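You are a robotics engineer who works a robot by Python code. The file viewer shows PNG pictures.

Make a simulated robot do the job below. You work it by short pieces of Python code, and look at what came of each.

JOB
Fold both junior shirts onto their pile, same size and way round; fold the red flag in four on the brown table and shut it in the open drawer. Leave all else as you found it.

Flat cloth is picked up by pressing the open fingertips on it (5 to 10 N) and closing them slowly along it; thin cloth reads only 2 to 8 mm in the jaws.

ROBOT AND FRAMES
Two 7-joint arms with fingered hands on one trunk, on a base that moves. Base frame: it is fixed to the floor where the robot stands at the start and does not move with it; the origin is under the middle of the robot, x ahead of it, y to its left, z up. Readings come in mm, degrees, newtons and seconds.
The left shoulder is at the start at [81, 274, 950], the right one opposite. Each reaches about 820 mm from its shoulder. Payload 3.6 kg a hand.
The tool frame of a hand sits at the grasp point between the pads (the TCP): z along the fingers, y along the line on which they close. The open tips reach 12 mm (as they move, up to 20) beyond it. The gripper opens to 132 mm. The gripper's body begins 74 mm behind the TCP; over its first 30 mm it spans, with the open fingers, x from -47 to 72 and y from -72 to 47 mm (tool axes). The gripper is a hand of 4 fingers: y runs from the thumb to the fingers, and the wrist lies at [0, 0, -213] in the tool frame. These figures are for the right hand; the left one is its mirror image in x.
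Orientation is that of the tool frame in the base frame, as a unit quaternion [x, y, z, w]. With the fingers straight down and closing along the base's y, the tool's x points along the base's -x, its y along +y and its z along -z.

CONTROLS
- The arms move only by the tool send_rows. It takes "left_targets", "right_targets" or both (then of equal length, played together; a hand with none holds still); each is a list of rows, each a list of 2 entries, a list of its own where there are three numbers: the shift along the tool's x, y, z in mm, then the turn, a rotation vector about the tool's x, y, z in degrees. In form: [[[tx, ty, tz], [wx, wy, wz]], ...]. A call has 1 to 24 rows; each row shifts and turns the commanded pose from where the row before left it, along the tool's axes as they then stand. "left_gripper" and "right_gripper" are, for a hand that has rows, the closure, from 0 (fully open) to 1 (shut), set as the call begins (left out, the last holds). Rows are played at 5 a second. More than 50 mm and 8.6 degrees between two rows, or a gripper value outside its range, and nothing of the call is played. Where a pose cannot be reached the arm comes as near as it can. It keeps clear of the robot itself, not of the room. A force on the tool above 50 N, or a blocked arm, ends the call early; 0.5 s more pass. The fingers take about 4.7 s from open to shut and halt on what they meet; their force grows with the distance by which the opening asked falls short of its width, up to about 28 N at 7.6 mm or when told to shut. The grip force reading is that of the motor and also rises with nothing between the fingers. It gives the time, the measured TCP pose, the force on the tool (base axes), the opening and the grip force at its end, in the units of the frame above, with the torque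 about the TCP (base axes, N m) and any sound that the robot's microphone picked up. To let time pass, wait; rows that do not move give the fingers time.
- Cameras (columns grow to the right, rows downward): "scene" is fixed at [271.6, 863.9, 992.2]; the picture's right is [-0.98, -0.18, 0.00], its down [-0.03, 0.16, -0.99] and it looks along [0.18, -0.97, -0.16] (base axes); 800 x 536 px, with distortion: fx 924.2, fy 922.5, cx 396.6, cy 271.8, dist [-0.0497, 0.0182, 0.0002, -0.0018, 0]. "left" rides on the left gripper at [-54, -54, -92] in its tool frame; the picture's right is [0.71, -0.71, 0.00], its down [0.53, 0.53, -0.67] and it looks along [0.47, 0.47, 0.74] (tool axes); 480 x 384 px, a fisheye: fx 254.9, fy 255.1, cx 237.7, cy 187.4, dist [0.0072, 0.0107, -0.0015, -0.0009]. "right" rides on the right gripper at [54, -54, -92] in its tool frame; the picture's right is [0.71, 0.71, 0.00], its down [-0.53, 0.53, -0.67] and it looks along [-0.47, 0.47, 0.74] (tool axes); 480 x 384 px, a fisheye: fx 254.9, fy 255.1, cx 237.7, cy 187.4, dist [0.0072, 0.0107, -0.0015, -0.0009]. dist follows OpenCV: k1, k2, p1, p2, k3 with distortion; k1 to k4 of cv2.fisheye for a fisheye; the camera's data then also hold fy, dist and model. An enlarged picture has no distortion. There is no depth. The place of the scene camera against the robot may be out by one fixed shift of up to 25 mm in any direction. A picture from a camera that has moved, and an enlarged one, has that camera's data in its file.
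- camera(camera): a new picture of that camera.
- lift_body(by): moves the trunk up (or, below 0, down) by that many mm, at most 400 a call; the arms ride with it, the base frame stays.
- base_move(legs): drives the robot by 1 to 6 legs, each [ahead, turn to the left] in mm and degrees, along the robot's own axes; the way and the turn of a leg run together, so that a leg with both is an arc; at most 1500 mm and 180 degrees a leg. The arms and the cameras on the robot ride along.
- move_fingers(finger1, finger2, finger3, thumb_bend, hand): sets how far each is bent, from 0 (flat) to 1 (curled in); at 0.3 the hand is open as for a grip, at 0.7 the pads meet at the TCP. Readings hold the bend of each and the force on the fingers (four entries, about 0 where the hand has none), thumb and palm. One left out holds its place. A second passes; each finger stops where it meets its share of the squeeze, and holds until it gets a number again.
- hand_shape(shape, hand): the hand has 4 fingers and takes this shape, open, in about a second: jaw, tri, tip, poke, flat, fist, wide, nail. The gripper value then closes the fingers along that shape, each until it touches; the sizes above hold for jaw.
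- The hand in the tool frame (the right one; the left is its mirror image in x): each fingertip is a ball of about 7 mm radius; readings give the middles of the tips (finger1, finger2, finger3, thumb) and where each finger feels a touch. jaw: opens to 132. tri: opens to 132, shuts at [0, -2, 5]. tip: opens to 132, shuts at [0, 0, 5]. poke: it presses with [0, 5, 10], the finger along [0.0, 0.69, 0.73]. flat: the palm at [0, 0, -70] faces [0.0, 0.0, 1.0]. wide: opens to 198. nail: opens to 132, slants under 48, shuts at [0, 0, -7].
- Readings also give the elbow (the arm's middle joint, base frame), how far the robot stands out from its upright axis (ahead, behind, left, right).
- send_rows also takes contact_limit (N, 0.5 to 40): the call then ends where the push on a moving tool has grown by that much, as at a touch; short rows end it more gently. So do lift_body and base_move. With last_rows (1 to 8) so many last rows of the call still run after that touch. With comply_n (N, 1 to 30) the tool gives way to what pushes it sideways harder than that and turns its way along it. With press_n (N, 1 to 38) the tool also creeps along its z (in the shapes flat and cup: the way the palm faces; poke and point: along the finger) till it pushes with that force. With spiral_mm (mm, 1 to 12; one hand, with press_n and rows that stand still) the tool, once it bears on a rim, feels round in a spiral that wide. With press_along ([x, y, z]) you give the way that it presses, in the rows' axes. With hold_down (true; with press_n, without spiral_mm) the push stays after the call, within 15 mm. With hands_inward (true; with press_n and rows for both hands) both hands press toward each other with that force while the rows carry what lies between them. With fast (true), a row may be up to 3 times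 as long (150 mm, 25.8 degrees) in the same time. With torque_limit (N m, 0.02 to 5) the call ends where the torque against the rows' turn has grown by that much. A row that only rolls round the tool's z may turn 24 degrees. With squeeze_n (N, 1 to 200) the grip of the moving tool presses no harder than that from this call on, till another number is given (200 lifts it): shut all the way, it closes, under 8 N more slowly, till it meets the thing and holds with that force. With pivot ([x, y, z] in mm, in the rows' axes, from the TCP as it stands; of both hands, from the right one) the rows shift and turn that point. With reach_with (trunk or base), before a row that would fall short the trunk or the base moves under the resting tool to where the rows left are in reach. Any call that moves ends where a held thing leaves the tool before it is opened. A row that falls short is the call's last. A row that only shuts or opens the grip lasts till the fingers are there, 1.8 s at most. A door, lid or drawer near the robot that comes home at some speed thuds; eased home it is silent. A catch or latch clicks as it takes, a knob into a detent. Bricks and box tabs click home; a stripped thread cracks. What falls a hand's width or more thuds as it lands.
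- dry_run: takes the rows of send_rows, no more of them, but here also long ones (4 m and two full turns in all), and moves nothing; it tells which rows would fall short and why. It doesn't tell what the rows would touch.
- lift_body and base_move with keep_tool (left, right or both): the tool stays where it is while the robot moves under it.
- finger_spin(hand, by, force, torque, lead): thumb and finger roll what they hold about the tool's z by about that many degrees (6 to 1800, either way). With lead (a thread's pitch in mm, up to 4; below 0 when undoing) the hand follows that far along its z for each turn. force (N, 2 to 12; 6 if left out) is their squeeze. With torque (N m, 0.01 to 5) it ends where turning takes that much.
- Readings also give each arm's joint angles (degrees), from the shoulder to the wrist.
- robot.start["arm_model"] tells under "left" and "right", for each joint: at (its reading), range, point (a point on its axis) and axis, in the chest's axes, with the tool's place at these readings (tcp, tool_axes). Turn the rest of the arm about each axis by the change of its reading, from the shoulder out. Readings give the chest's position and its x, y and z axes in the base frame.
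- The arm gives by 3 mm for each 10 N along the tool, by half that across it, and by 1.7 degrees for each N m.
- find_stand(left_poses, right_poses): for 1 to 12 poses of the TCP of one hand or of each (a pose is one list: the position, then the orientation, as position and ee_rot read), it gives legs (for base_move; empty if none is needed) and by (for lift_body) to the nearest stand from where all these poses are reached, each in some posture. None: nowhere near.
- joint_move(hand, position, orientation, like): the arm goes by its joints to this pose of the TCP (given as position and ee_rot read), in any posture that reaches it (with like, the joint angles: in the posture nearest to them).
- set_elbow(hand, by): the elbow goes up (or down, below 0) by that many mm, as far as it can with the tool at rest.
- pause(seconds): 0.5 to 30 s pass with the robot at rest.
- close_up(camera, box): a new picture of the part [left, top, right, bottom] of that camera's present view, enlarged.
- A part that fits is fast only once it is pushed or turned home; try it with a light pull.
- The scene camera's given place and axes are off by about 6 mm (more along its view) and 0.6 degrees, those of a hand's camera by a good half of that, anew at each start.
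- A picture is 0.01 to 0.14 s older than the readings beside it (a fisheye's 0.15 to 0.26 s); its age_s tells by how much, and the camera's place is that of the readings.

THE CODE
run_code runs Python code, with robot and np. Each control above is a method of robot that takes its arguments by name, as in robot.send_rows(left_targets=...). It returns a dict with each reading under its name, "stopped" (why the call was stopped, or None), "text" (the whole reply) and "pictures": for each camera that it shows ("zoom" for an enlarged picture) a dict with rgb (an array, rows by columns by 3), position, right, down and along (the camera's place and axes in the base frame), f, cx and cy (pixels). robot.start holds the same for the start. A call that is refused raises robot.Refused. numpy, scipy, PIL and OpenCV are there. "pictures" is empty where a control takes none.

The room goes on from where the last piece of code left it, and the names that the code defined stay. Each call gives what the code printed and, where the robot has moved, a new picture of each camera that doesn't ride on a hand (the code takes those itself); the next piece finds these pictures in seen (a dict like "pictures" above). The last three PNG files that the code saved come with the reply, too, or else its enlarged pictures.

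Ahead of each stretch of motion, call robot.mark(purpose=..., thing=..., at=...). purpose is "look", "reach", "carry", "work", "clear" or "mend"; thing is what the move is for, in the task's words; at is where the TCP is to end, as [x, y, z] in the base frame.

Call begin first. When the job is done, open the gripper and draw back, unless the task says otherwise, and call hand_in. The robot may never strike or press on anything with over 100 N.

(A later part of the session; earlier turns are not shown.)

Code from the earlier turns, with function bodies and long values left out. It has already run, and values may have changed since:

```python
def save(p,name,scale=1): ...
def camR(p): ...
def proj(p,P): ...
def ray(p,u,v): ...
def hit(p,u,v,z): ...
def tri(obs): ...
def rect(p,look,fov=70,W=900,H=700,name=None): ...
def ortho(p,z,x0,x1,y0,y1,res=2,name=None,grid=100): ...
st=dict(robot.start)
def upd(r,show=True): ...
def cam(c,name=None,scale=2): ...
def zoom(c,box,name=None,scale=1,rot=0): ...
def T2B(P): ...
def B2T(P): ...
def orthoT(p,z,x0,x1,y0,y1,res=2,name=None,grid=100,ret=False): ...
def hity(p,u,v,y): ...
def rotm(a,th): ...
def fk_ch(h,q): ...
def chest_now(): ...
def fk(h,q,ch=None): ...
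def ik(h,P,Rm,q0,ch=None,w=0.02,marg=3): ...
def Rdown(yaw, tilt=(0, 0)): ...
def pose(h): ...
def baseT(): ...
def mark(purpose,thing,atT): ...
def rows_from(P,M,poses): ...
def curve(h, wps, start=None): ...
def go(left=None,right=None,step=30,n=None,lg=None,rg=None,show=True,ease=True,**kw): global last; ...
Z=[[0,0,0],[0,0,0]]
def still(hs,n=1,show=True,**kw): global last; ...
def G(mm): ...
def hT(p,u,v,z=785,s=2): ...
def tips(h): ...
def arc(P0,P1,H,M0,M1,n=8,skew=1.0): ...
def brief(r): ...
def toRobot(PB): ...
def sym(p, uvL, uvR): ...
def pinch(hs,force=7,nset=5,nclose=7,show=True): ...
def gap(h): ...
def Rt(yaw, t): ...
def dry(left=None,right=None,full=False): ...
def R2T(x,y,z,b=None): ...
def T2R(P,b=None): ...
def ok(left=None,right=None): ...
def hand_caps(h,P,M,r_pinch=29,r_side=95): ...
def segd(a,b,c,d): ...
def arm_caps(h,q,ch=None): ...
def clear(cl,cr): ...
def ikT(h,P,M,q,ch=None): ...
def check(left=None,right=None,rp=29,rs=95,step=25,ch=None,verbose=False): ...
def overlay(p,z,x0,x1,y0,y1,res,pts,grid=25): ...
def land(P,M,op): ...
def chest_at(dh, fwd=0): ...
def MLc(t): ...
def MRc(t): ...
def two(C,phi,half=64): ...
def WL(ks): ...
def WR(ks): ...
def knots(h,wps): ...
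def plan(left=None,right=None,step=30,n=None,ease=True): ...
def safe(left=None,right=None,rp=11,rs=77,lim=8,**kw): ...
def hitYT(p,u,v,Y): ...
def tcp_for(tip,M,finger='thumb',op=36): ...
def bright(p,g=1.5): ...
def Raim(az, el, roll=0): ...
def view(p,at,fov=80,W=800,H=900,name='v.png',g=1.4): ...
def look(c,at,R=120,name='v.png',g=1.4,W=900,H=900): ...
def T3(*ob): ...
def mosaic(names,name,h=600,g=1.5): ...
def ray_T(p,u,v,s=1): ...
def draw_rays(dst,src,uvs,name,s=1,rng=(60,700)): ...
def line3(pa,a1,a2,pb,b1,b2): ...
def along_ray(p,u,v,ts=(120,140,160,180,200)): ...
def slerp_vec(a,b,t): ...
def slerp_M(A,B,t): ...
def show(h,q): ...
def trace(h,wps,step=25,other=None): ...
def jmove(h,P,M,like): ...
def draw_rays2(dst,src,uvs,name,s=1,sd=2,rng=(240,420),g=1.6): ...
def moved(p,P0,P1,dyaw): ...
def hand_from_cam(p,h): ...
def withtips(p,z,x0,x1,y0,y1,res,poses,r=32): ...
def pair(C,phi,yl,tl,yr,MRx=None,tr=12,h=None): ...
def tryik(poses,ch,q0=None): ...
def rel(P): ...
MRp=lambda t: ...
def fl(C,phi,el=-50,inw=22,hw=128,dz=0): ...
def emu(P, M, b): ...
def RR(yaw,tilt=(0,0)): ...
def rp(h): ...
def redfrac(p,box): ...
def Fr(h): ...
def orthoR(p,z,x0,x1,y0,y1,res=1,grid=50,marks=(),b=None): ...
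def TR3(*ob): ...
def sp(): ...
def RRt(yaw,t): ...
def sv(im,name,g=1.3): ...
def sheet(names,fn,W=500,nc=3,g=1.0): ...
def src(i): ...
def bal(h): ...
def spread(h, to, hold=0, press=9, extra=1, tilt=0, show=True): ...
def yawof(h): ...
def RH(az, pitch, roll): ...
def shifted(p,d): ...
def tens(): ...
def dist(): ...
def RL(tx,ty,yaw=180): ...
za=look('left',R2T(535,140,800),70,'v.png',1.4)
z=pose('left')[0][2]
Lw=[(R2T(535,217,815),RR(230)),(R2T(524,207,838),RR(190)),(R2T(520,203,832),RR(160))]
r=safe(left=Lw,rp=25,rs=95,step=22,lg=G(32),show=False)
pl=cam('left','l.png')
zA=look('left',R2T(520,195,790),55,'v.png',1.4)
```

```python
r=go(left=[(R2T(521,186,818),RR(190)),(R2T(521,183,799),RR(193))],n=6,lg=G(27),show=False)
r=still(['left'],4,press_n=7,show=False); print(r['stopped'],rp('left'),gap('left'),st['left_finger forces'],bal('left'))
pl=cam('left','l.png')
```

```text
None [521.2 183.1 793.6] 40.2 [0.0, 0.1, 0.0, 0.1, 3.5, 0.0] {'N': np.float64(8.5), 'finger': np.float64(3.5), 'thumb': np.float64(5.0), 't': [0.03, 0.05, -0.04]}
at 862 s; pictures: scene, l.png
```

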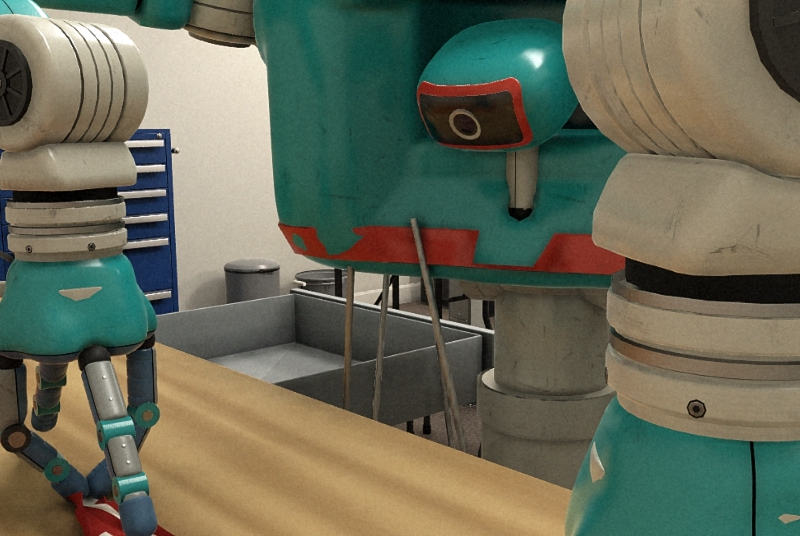

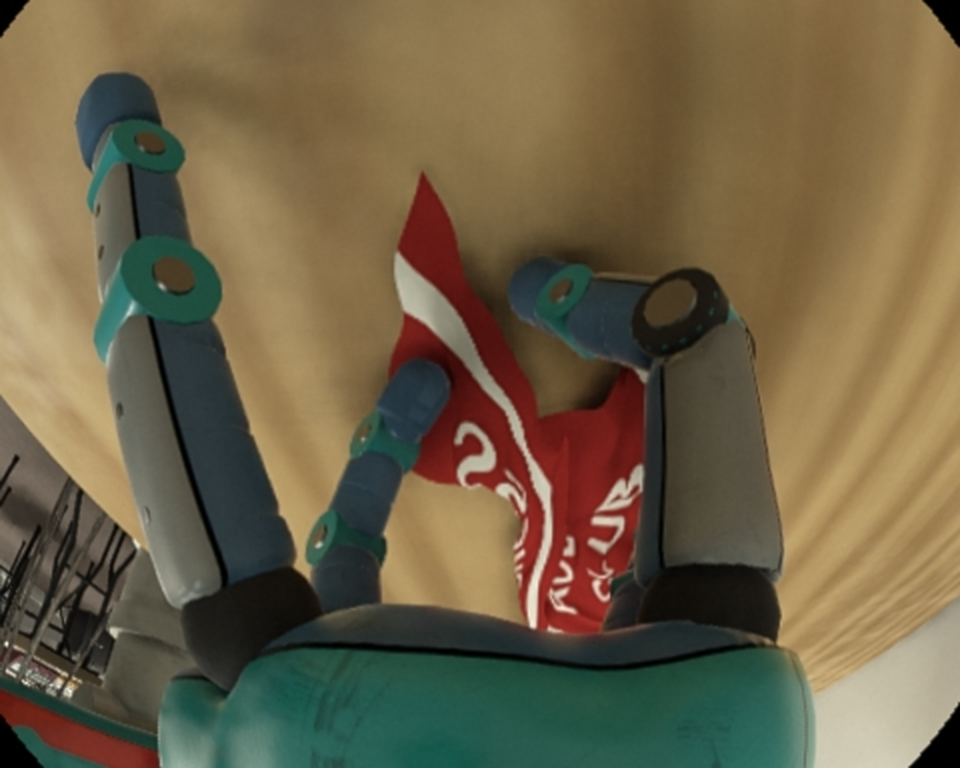

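```python
mark('work','red flag',R2T(500,190,840))
r=still(['left'],8,press_n=6.5,left_gripper=1,squeeze_n=10,show=False); print(r['stopped'],gap('left'),st['left_finger_force'],Fr('left'))
r=go(left=[(R2T(510,186,832),RR(190))],n=4,ease=False,show=False); print(r['stopped'],gap('left'),st['left_finger_force'],Fr('left'))
pl=cam('left','l.png')
```

```text
None 7.7 10.1 [-0.8 -0.2  6.8]
None 9.3 2.7 [-0.3  0.1  0.2]
at 867 s; pictures: scene, l.png
```

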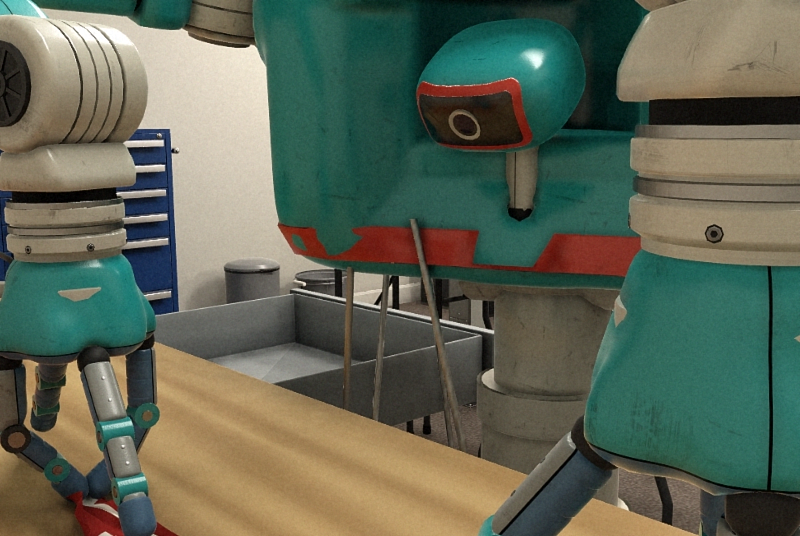

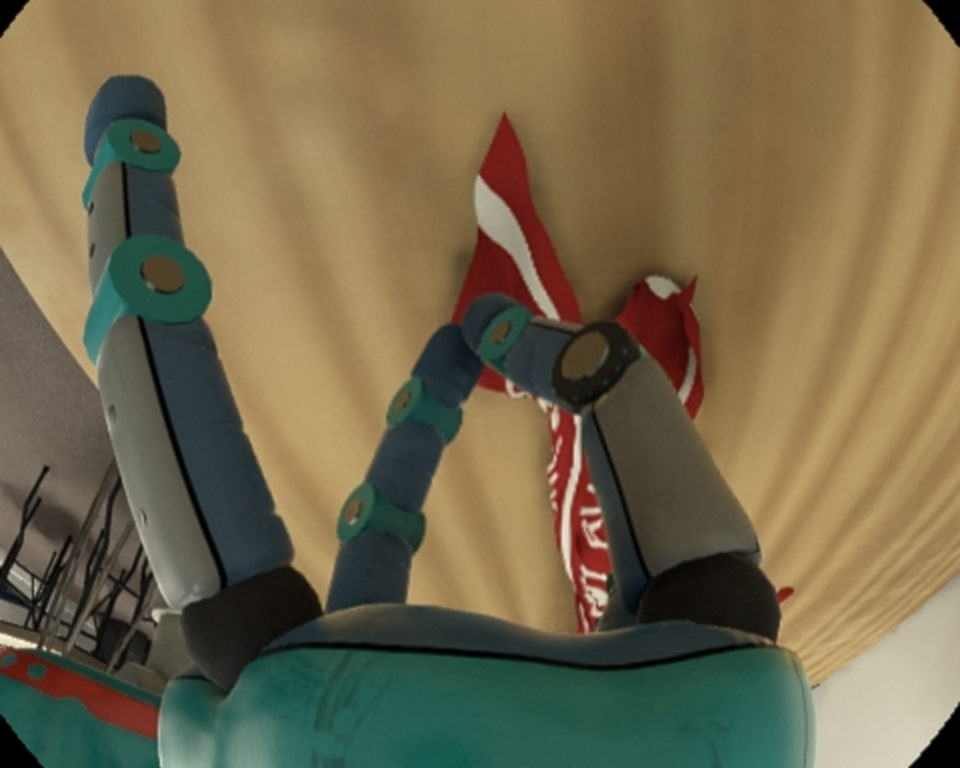

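```python
mark('reach','red flag',R2T(530,40,797))
Rw=[(R2T(378,-156,825),RR(148)),(R2T(430,-110,900),RR(135,(5,5))),(R2T(480,-55,905),RR(122,(10,10)))]
r=safe(right=Rw,rp=12,rs=95,step=26,show=False); print(r['stopped'],rp('right'))
pl=cam('left','l.png'); pr=cam('right','r.png')
sv(np.vstack([orthoR(pl,786,340,620,-280,280,0.6),orthoR(pr,788,340,620,-280,280,0.6)]),'o.png')
```

```text
n 7 hands (122.8, 'sideA', 'sideB', 6) arms (168.4, 'fore', 'palm', 6) ik err 0.0 q end {'left': [82, 46, -80, 87, -90, 79, 67], 'right': [97, 41, -86, 99, -89, 66, 136]}
[6 rows] every row is in reach
stopped in row 3 (right hand): the held thing left the tool; the commanded pose is now the measured one [ 380.6 -153.4  832.6]
at 869 s; pictures: scene, l.png, r.png, o.png
```

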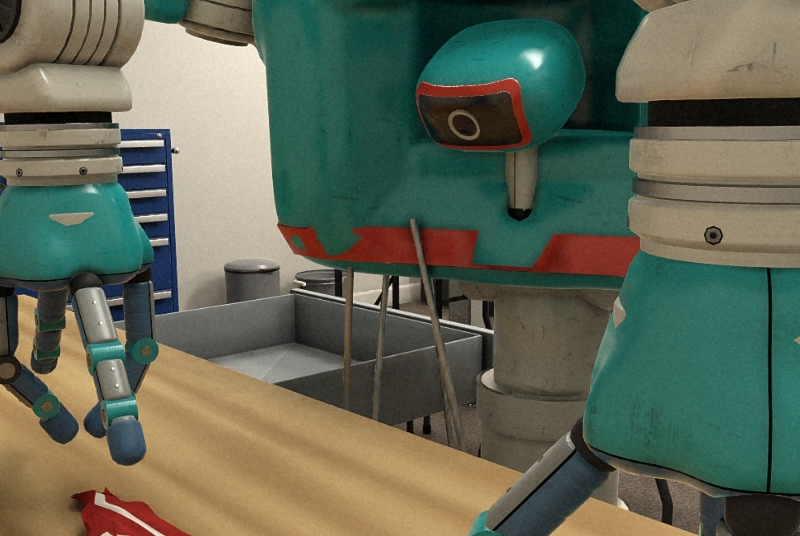

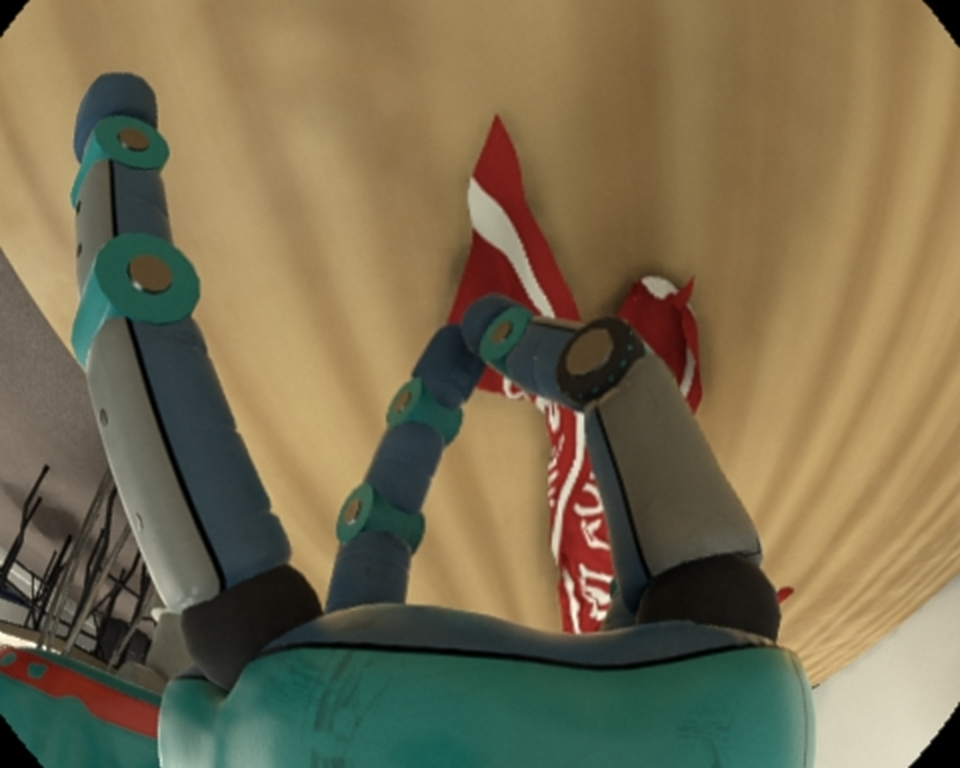

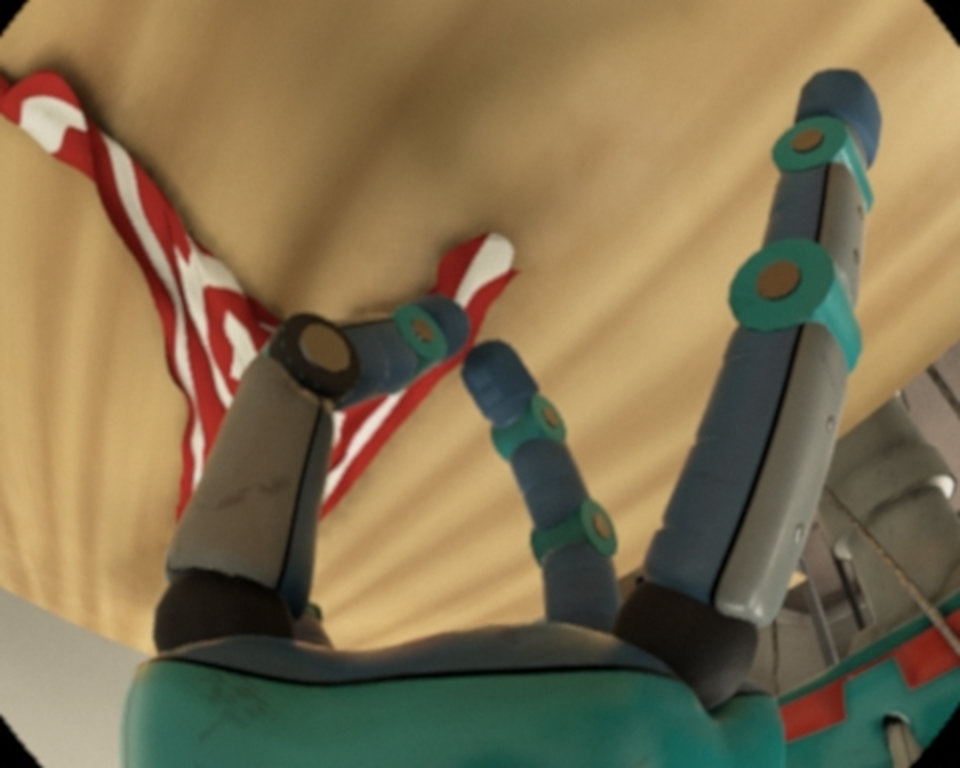

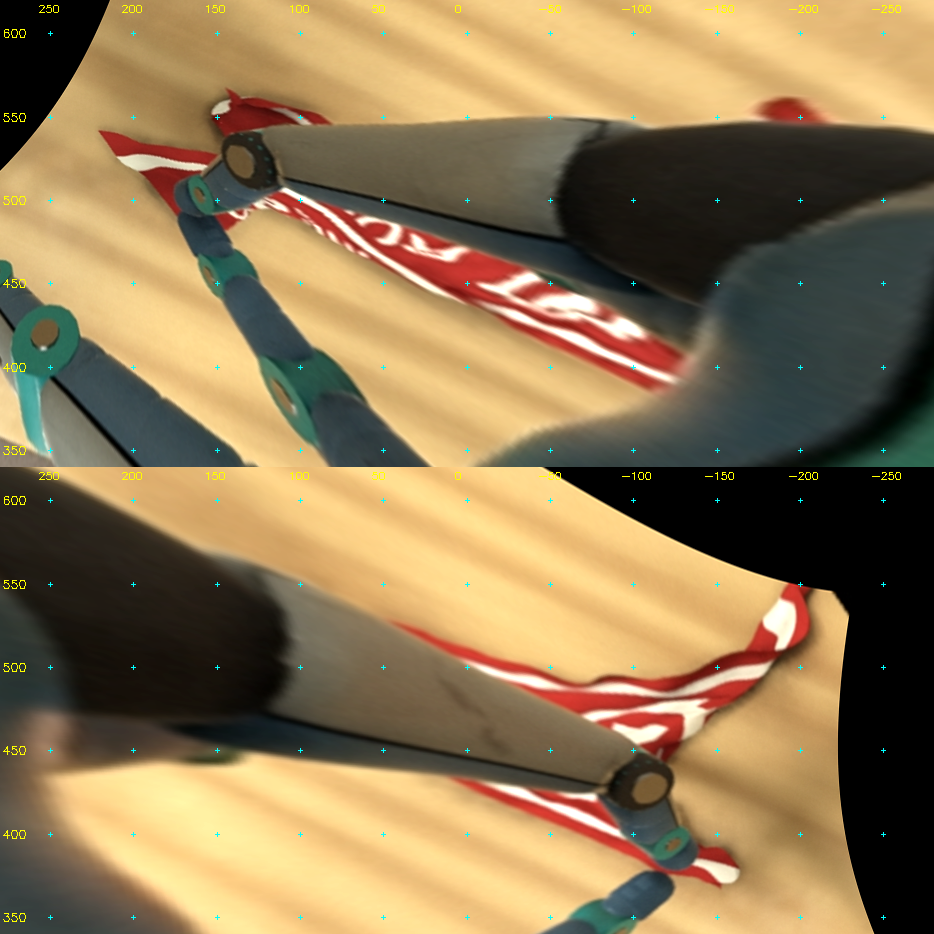

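```python
r=safe(right=Rw[1:],rp=12,rs=95,step=26,show=False); print(r['stopped'],rp('right'))
pr=cam('right','r.png')
sv(orthoR(pr,788,380,620,-200,260,0.45,25),'o.png')
```

```text
n 6 hands (122.7, 'sideA', 'sideB', 5) arms (168.1, 'fore', 'palm', 5) ik err 0.0 q end {'left': [82, 46, -80, 87, -90, 79, 67], 'right': [97, 41, -86, 99, -89, 66, 136]}
[5 rows] every row is in reach
None [480.3 -55.2 905.5]
at 871 s; pictures: scene, r.png, o.png
```

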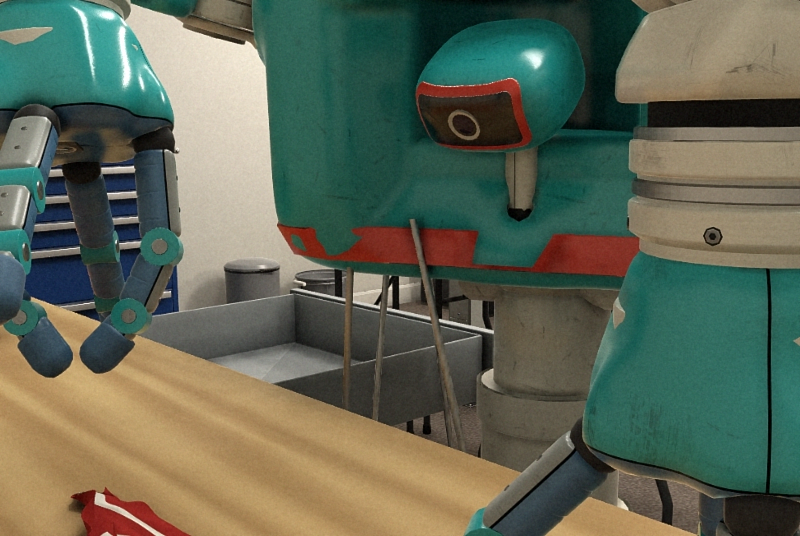

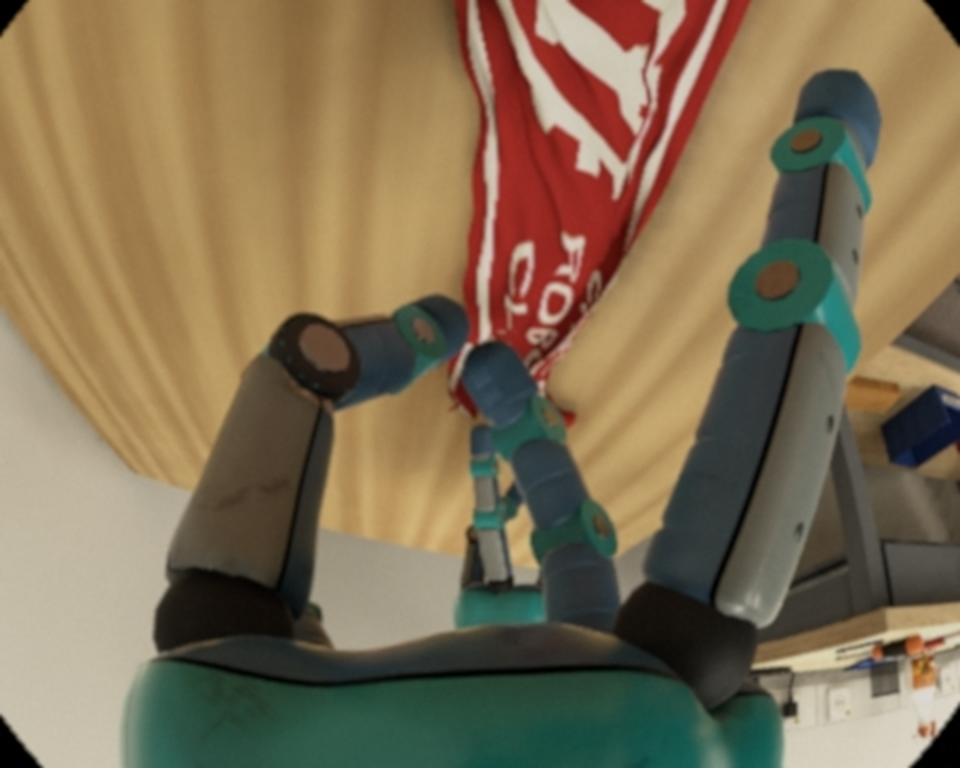

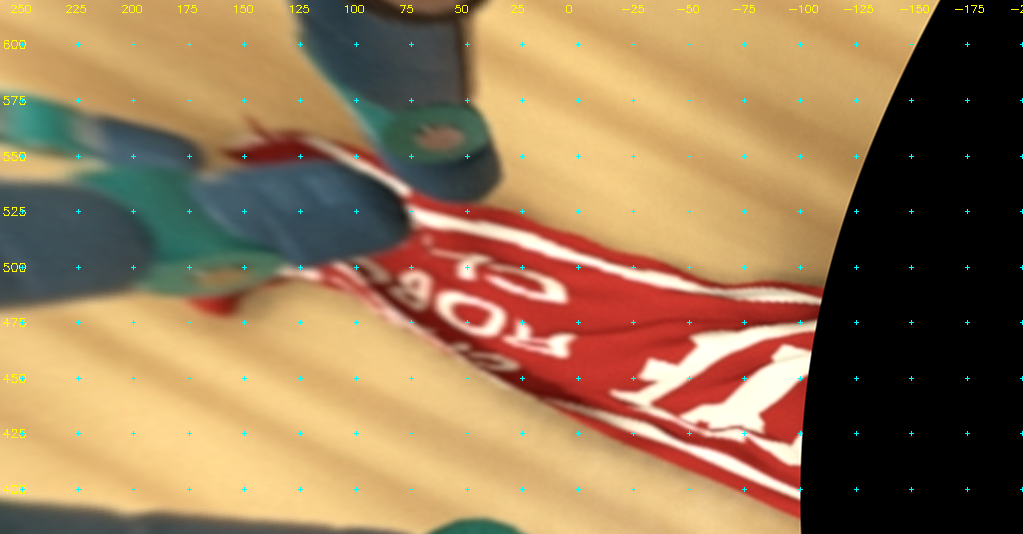

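```python
Lw=[(R2T(522,198,826),RR(215)),(R2T(527,203,812),RR(236)),(R2T(527,203,799),RR(236))]
Rw=[(R2T(512,15,855),RR(122,(4,4))),(R2T(523,40,815),RR(122)),(R2T(523,40,800),RR(122))]
mark('reach','red flag',R2T(523,40,795))
r=safe(Lw,Rw,rp=12,rs=95,step=18,lg=G(3),show=False); print(r['stopped'])
r=still(['left','right'],4,press_n=8,show=False); print(r['stopped'],rp('left'),rp('right'),st['left_finger forces'],st['right_finger forces'],Fr('left'),Fr('right'))
pl=cam('left','l.png'); pr=cam('right','r.png')
```

```text
n 9 hands (36.9, 'sideA', 'sideB', 6) arms (75.0, 'fore', 'wrist', 8) ik err 0.0 q end {'left': [79, 45, -81, 81, -92, 77, 108], 'right': [92, 4, -88, 44, -83, 76, 115]}
[7 rows] every row is in reach
None
None [526.2 202.4 793.9] [522.8  40.5 795.5] [0.0, 0.0, 0.0, 0.0, 0.0, 0.0] [0.1, 0.0, 0.0, 0.0, 3.1, 0.0] [-1.  -0.   8.3] [-0.9 -0.1  7.3]
at 875 s; pictures: scene, l.png, r.png
```

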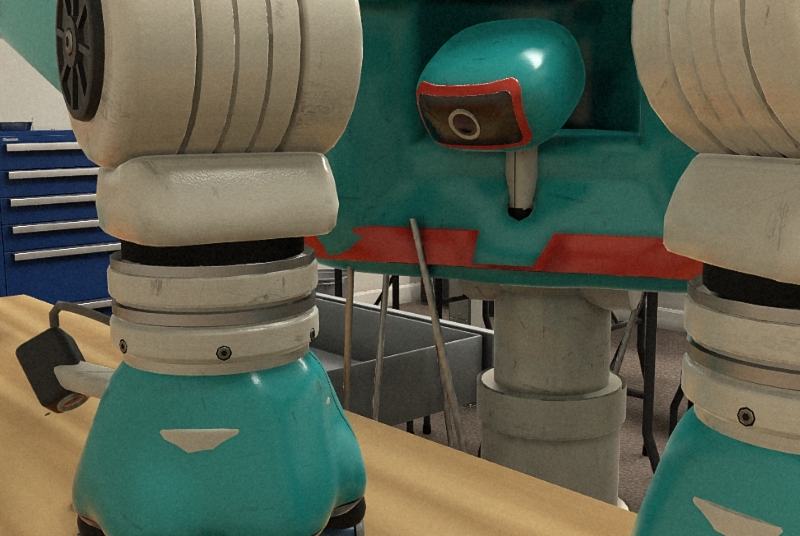

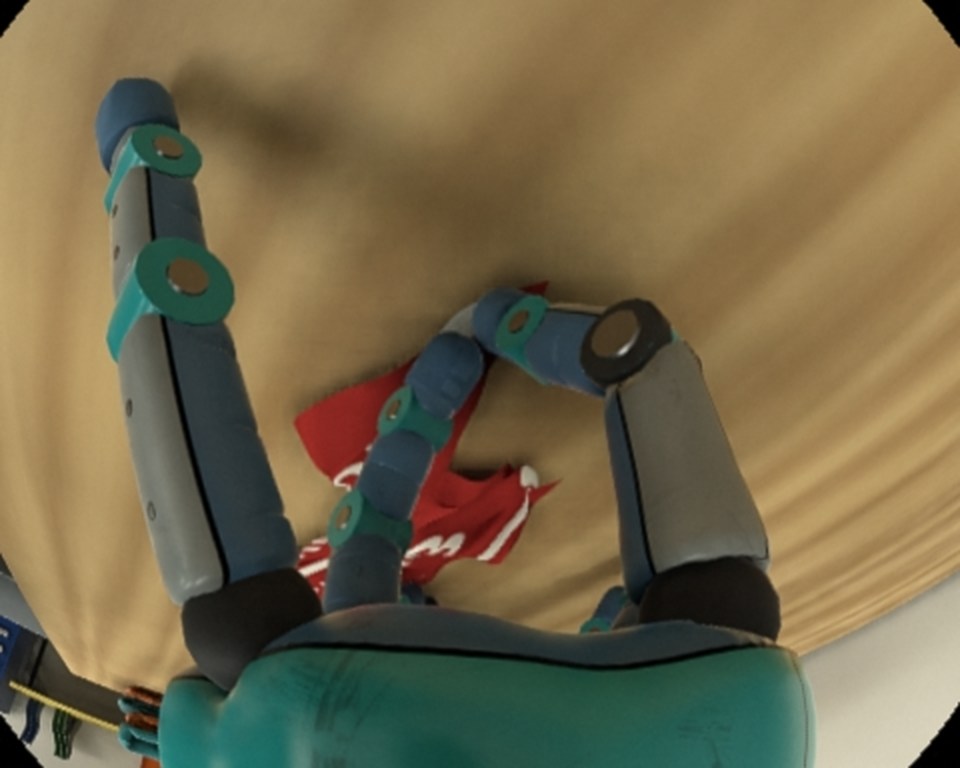

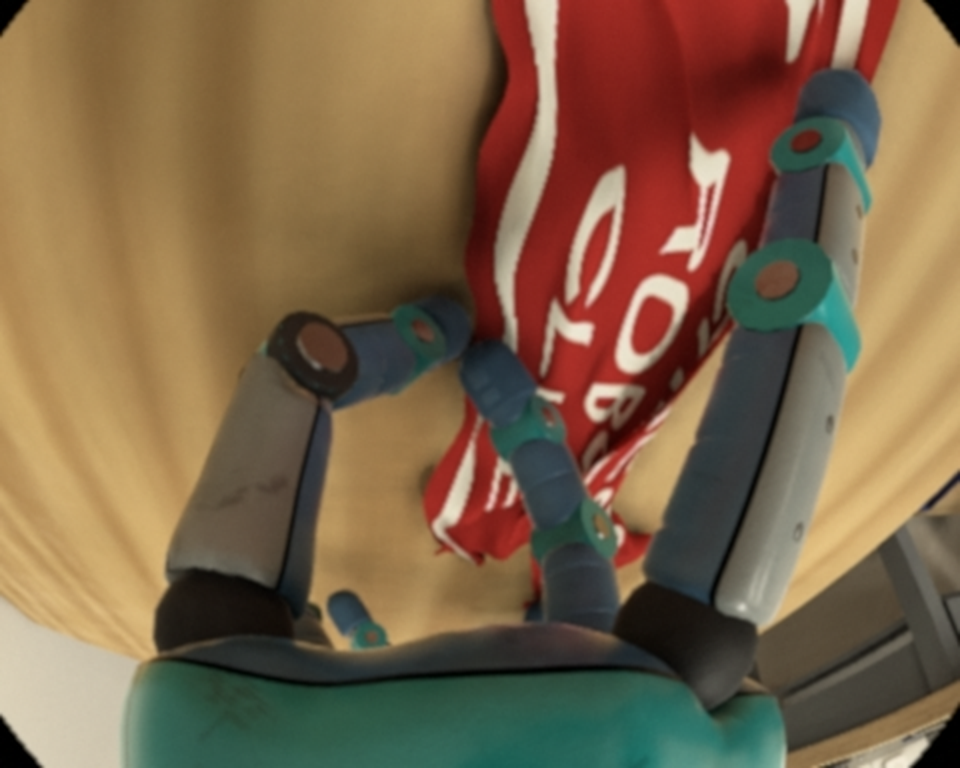

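```python
def drag(left=None,right=None,press=9,step=9,show=True):
    # slide pressed tips through points (ahead,left[,yaw]) in the body frame; a hand without points stays pressed
    W={}
    for h,w in (('left',left),('right',right)):
        P,M=pose(h)
        if w is not None: W[h]=[(R2T(p[0],p[1],P[2]),RR(p[2]) if len(p)>2 else M) for p in w]
    c=check(**W,rp=12,rs=95)
    if c<8: print('NOT RUN'); return None
    out,rr=plan(W.get('left'),W.get('right'),step,None,True); n=len(next(iter(rr.values())))
    for h in ('left','right'):
        if h not in rr: rr[h]=[Z]*n
    k=int(np.ceil(n/24)); per=int(np.ceil(n/k))
    for i in range(0,n,per):
        r=upd(robot.send_rows(left_targets=rr['left'][i:i+per],right_targets=rr['right'][i:i+per],press_n=press),False)
        if r['stopped']: break
    if show: print(r['stopped'],rp('left'),rp('right'),'d',dist(),Fr('left'),Fr('right'),'tension',tens(),st['left_finger forces'],st['right_finger forces'])
    return r
mark('work','red flag',R2T(325,140,795))
r=drag(left=[(470,208,254),(400,190,254),(345,160,250)],press=9,step=11)
pl=cam('left','l.png'); pr=cam('right','r.png')
sv(orthoR(pr,786,280,600,-100,260,0.45,25),'o.png')
```

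```text
n 10 hands (46.2, 'sideA', 'sideB', 0) arms (76.3, 'fore', 'wrist', 0) ik err 0.0 q end {'left': [76, 51, -84, 124, -104, 78, 159], 'right': [92, 4, -88, 44, -83, 76, 115]}
None [347.3 159.9 794. ] [523.4  39.3 795.9] d 213.5 [1.9 1.  9.8] [-0.6 -2.7  8.2] tension (1.1, -1.1) [0.0, 0.1, 0.0, 0.0, 0.1, 0.1] [0.0, 0.0, 0.1, 0.0, 2.6, 0.0]
at 880 s; pictures: scene, l.png, r.png, o.png
```

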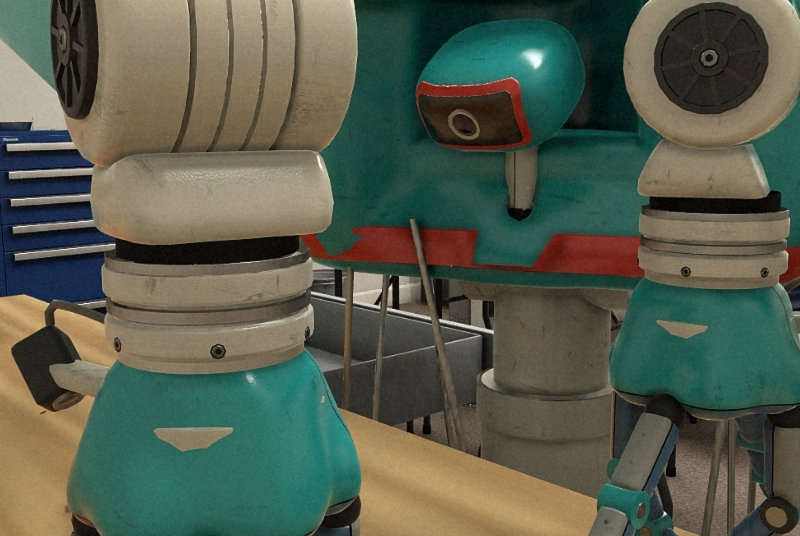

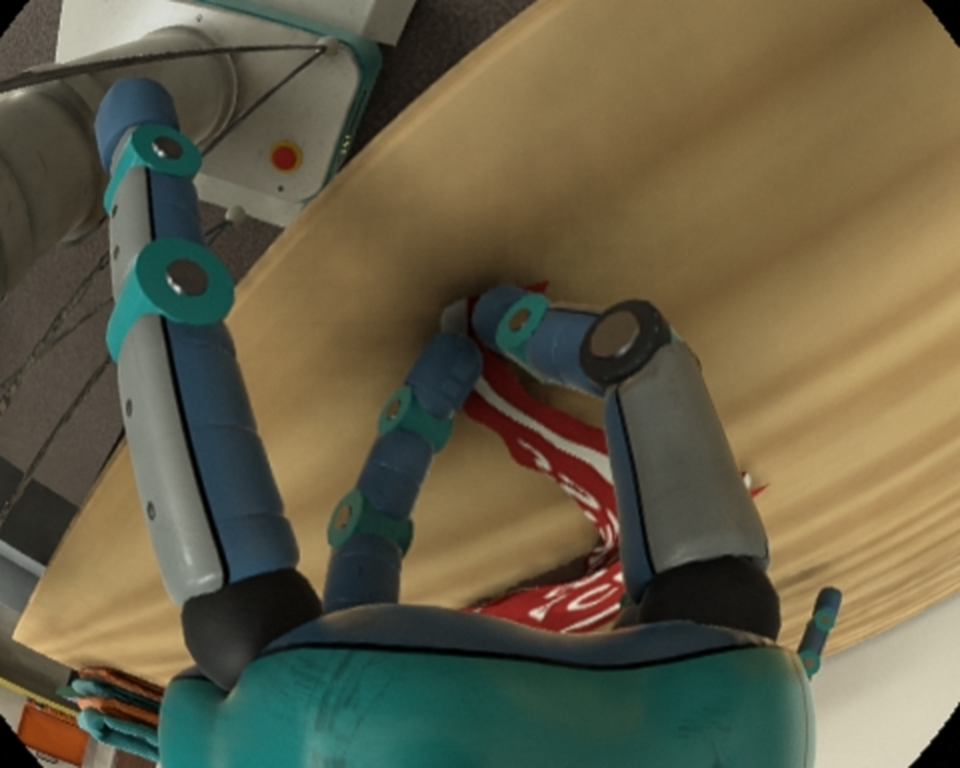

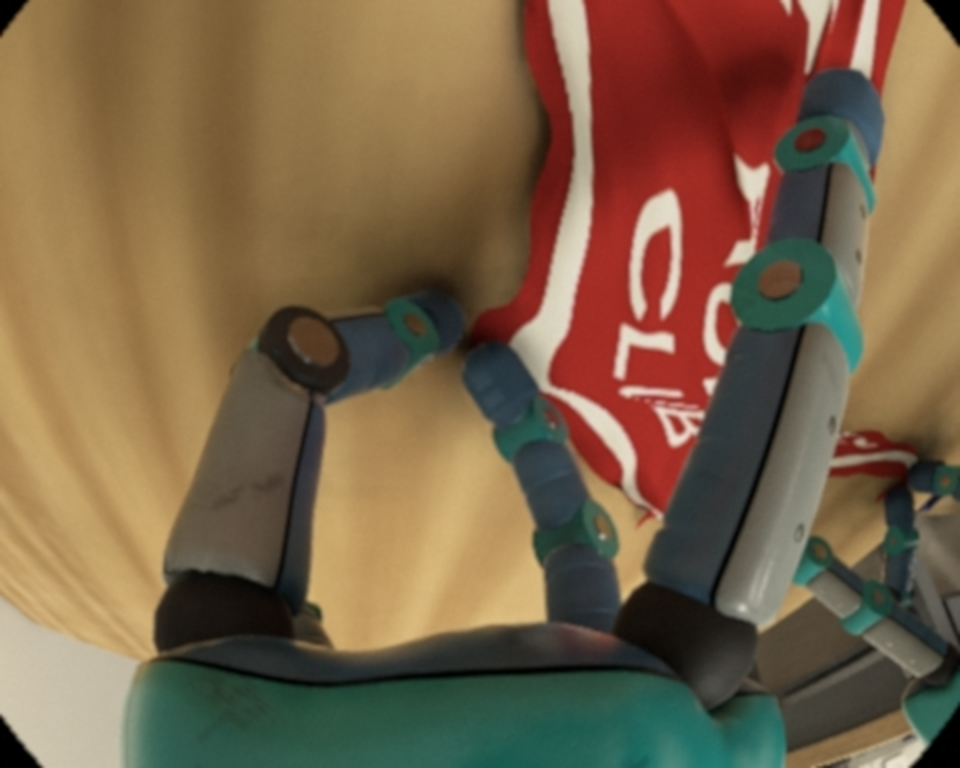

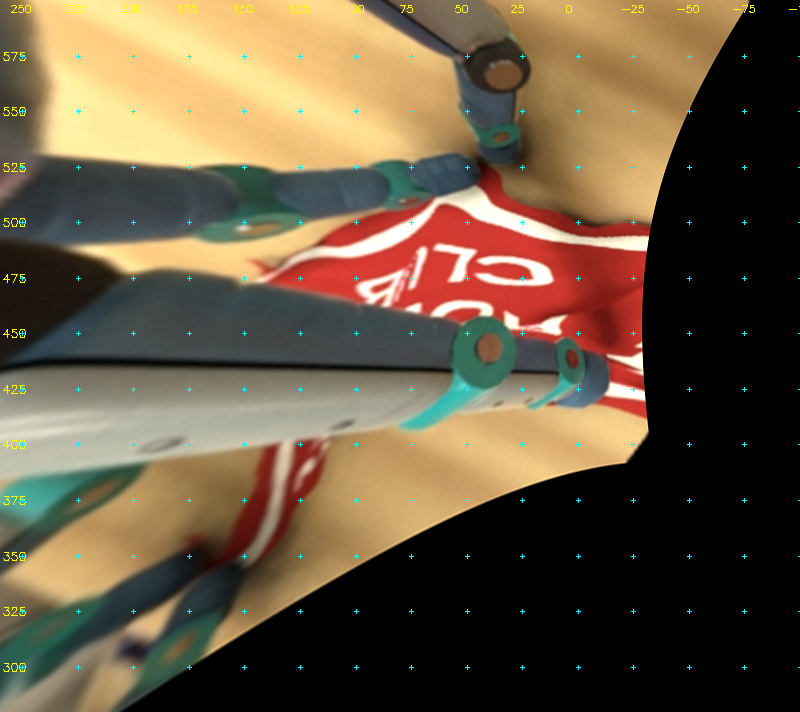

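```python
r=drag(left=[(312,95,246)],right=[(545,-40,128)],press=10,step=9)
pl=cam('left','l.png'); pr=cam('right','r.png')
sv(np.vstack([orthoR(pl,786,280,600,-200,220,0.5,25),orthoR(pr,786,280,600,-200,220,0.5,25)]),'o.png')
```

```text
n 4 hands (73.5, 'sideA', 'f2', 0) arms (136.5, 'wrist', 'fore', 0) ik err 0.0 q end {'left': [77, 38, -83, 123, -105, 82, 167], 'right': [89, 17, -89, 55, -84, 75, 106]}
None [310.2  95.5 793.7] [543.9 -36.7 795.7] d 268.5 [0.9 2.  8.8] [-1.6  1.1  9.3] tension (-0.1, 1.9) [0.1, 0.1, 0.1, 0.1, 0.0, 0.1] [0.0, 0.1, 0.0, 0.0, 2.0, 0.1]
at 883 s; pictures: scene, l.png, r.png, o.png
```

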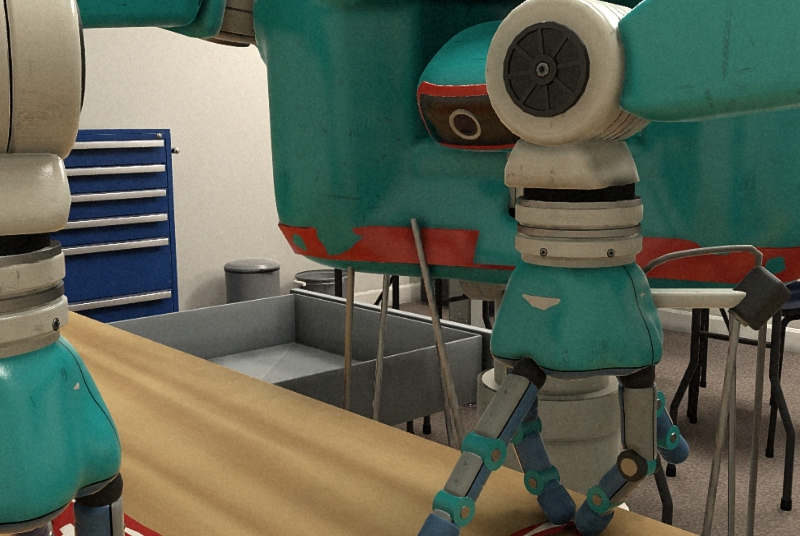

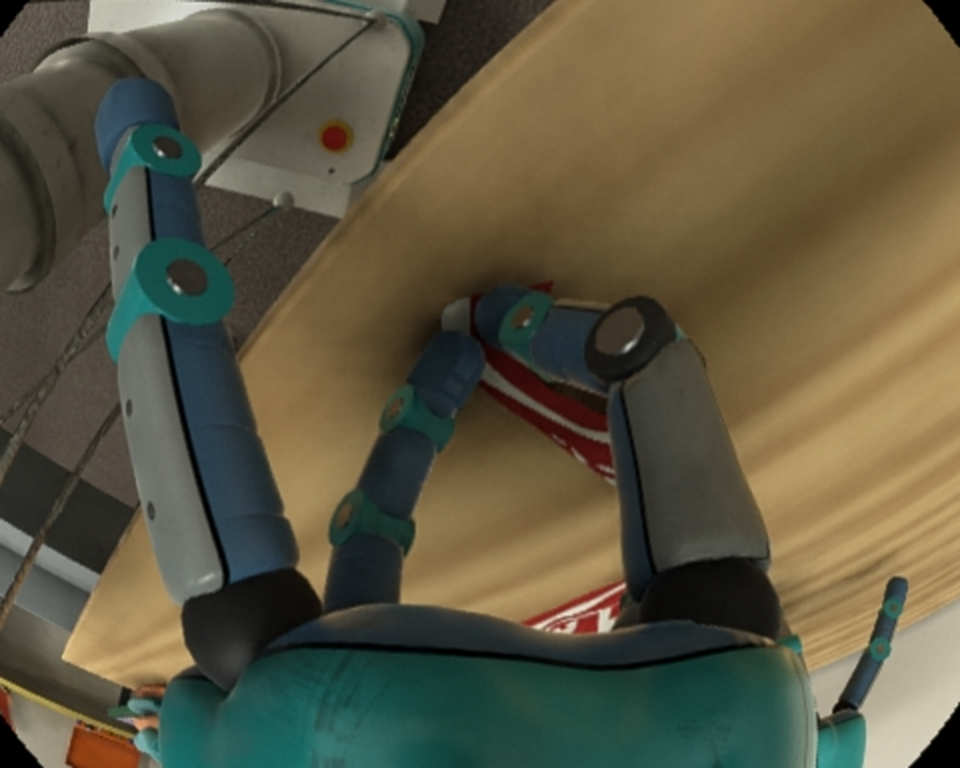

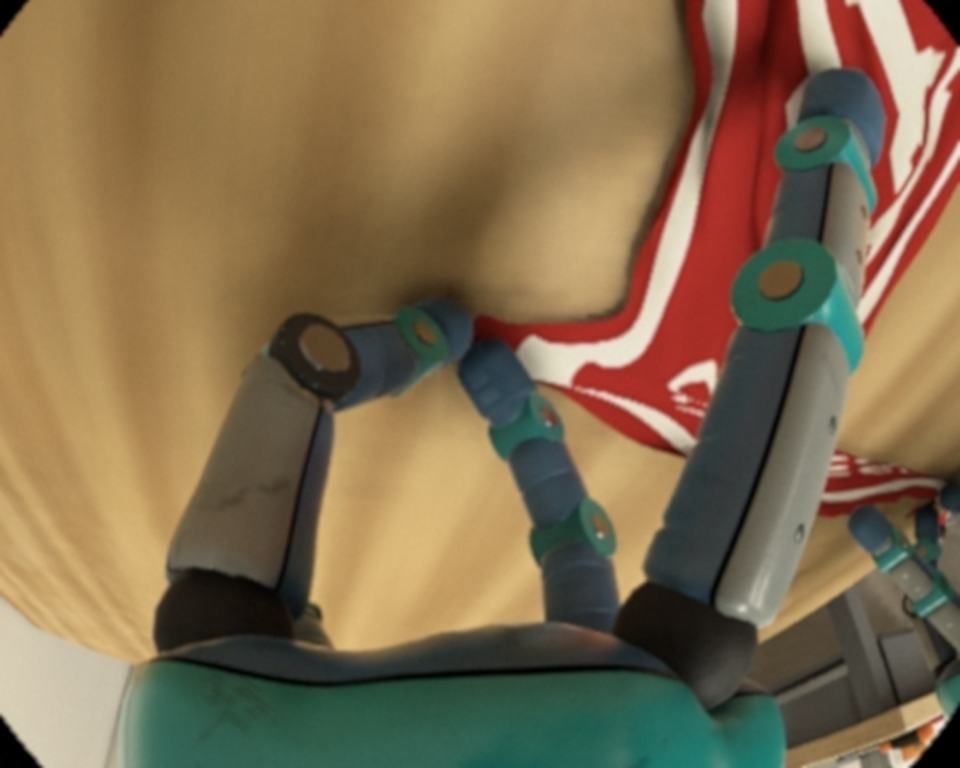

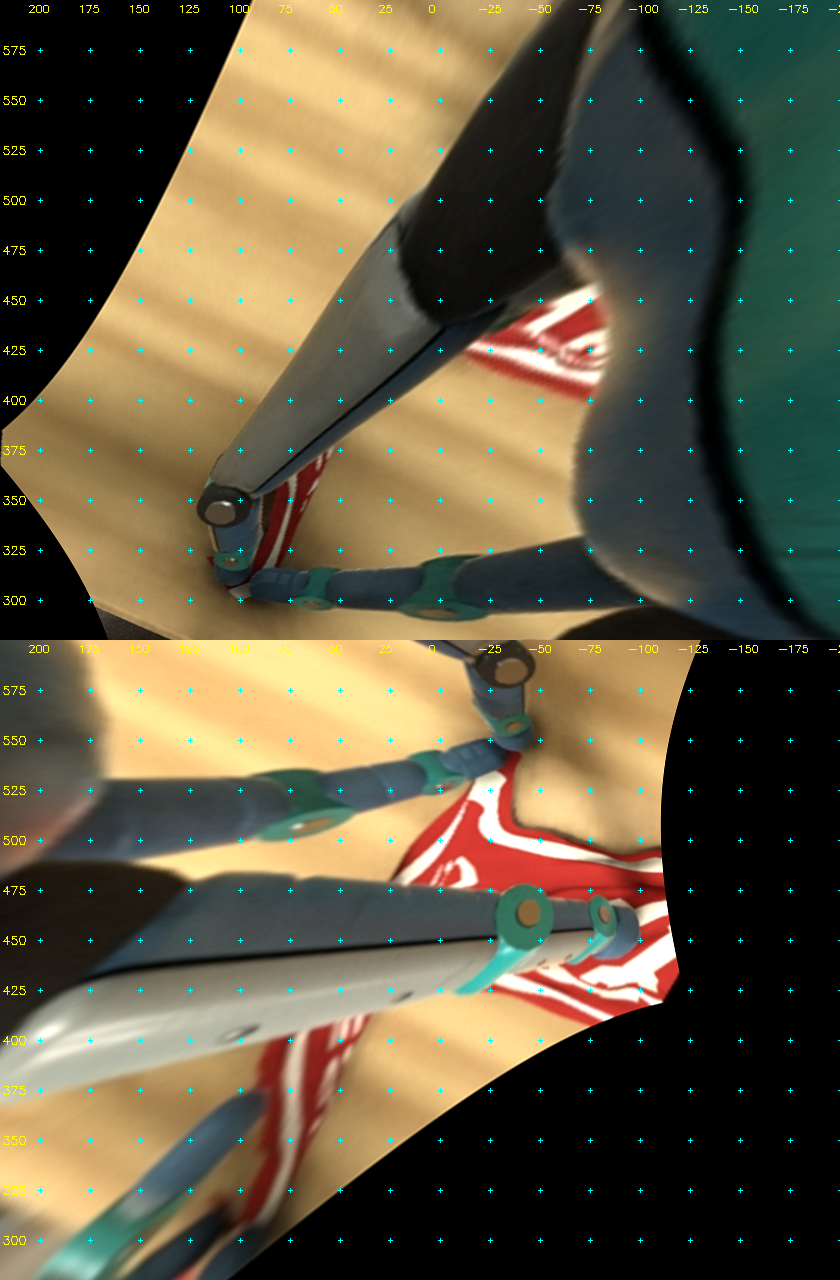

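```python
mark('reach','red flag',R2T(455,-110,800))
PL,ML=pose('left');PR,MR=pose('right')
go([(PL+[0,0,18],ML)],[(PR+[0,0,18],MR)],n=3,ease=False,lg=G(20),rg=G(20),show=False)
Lw=[(R2T(340,130,900),RR(225)),(R2T(400,150,985),RR(200))]
Rw=[(R2T(520,-90,900),RR(140)),(R2T(470,-170,985),RR(158))]
r=safe(Lw,Rw,rp=35,rs=95,step=26,lg=G(46),rg=G(46),show=False); print(r['stopped'],rp('left'),rp('right'))
pl=cam('left','l.png'); pr=cam('right','r.png')
sv(np.vstack([orthoR(pl,787,260,600,-330,200,0.55),orthoR(pr,787,260,600,-330,200,0.55)]),'o.png')
```

```text
n 8 hands (108.4, 'sideA', 'f2', 0) arms (181.9, 'wrist', 'fore', 0) ik err 0.0 q end {'left': [91, 53, -65, 112, -78, 96, 100], 'right': [100, 54, -80, 97, -74, 88, 86]}
[7 rows] every row is in reach
None [400.8 151.1 984.2] [ 470.  -170.2  984.5]
at 887 s; pictures: scene, l.png, r.png, o.png
```

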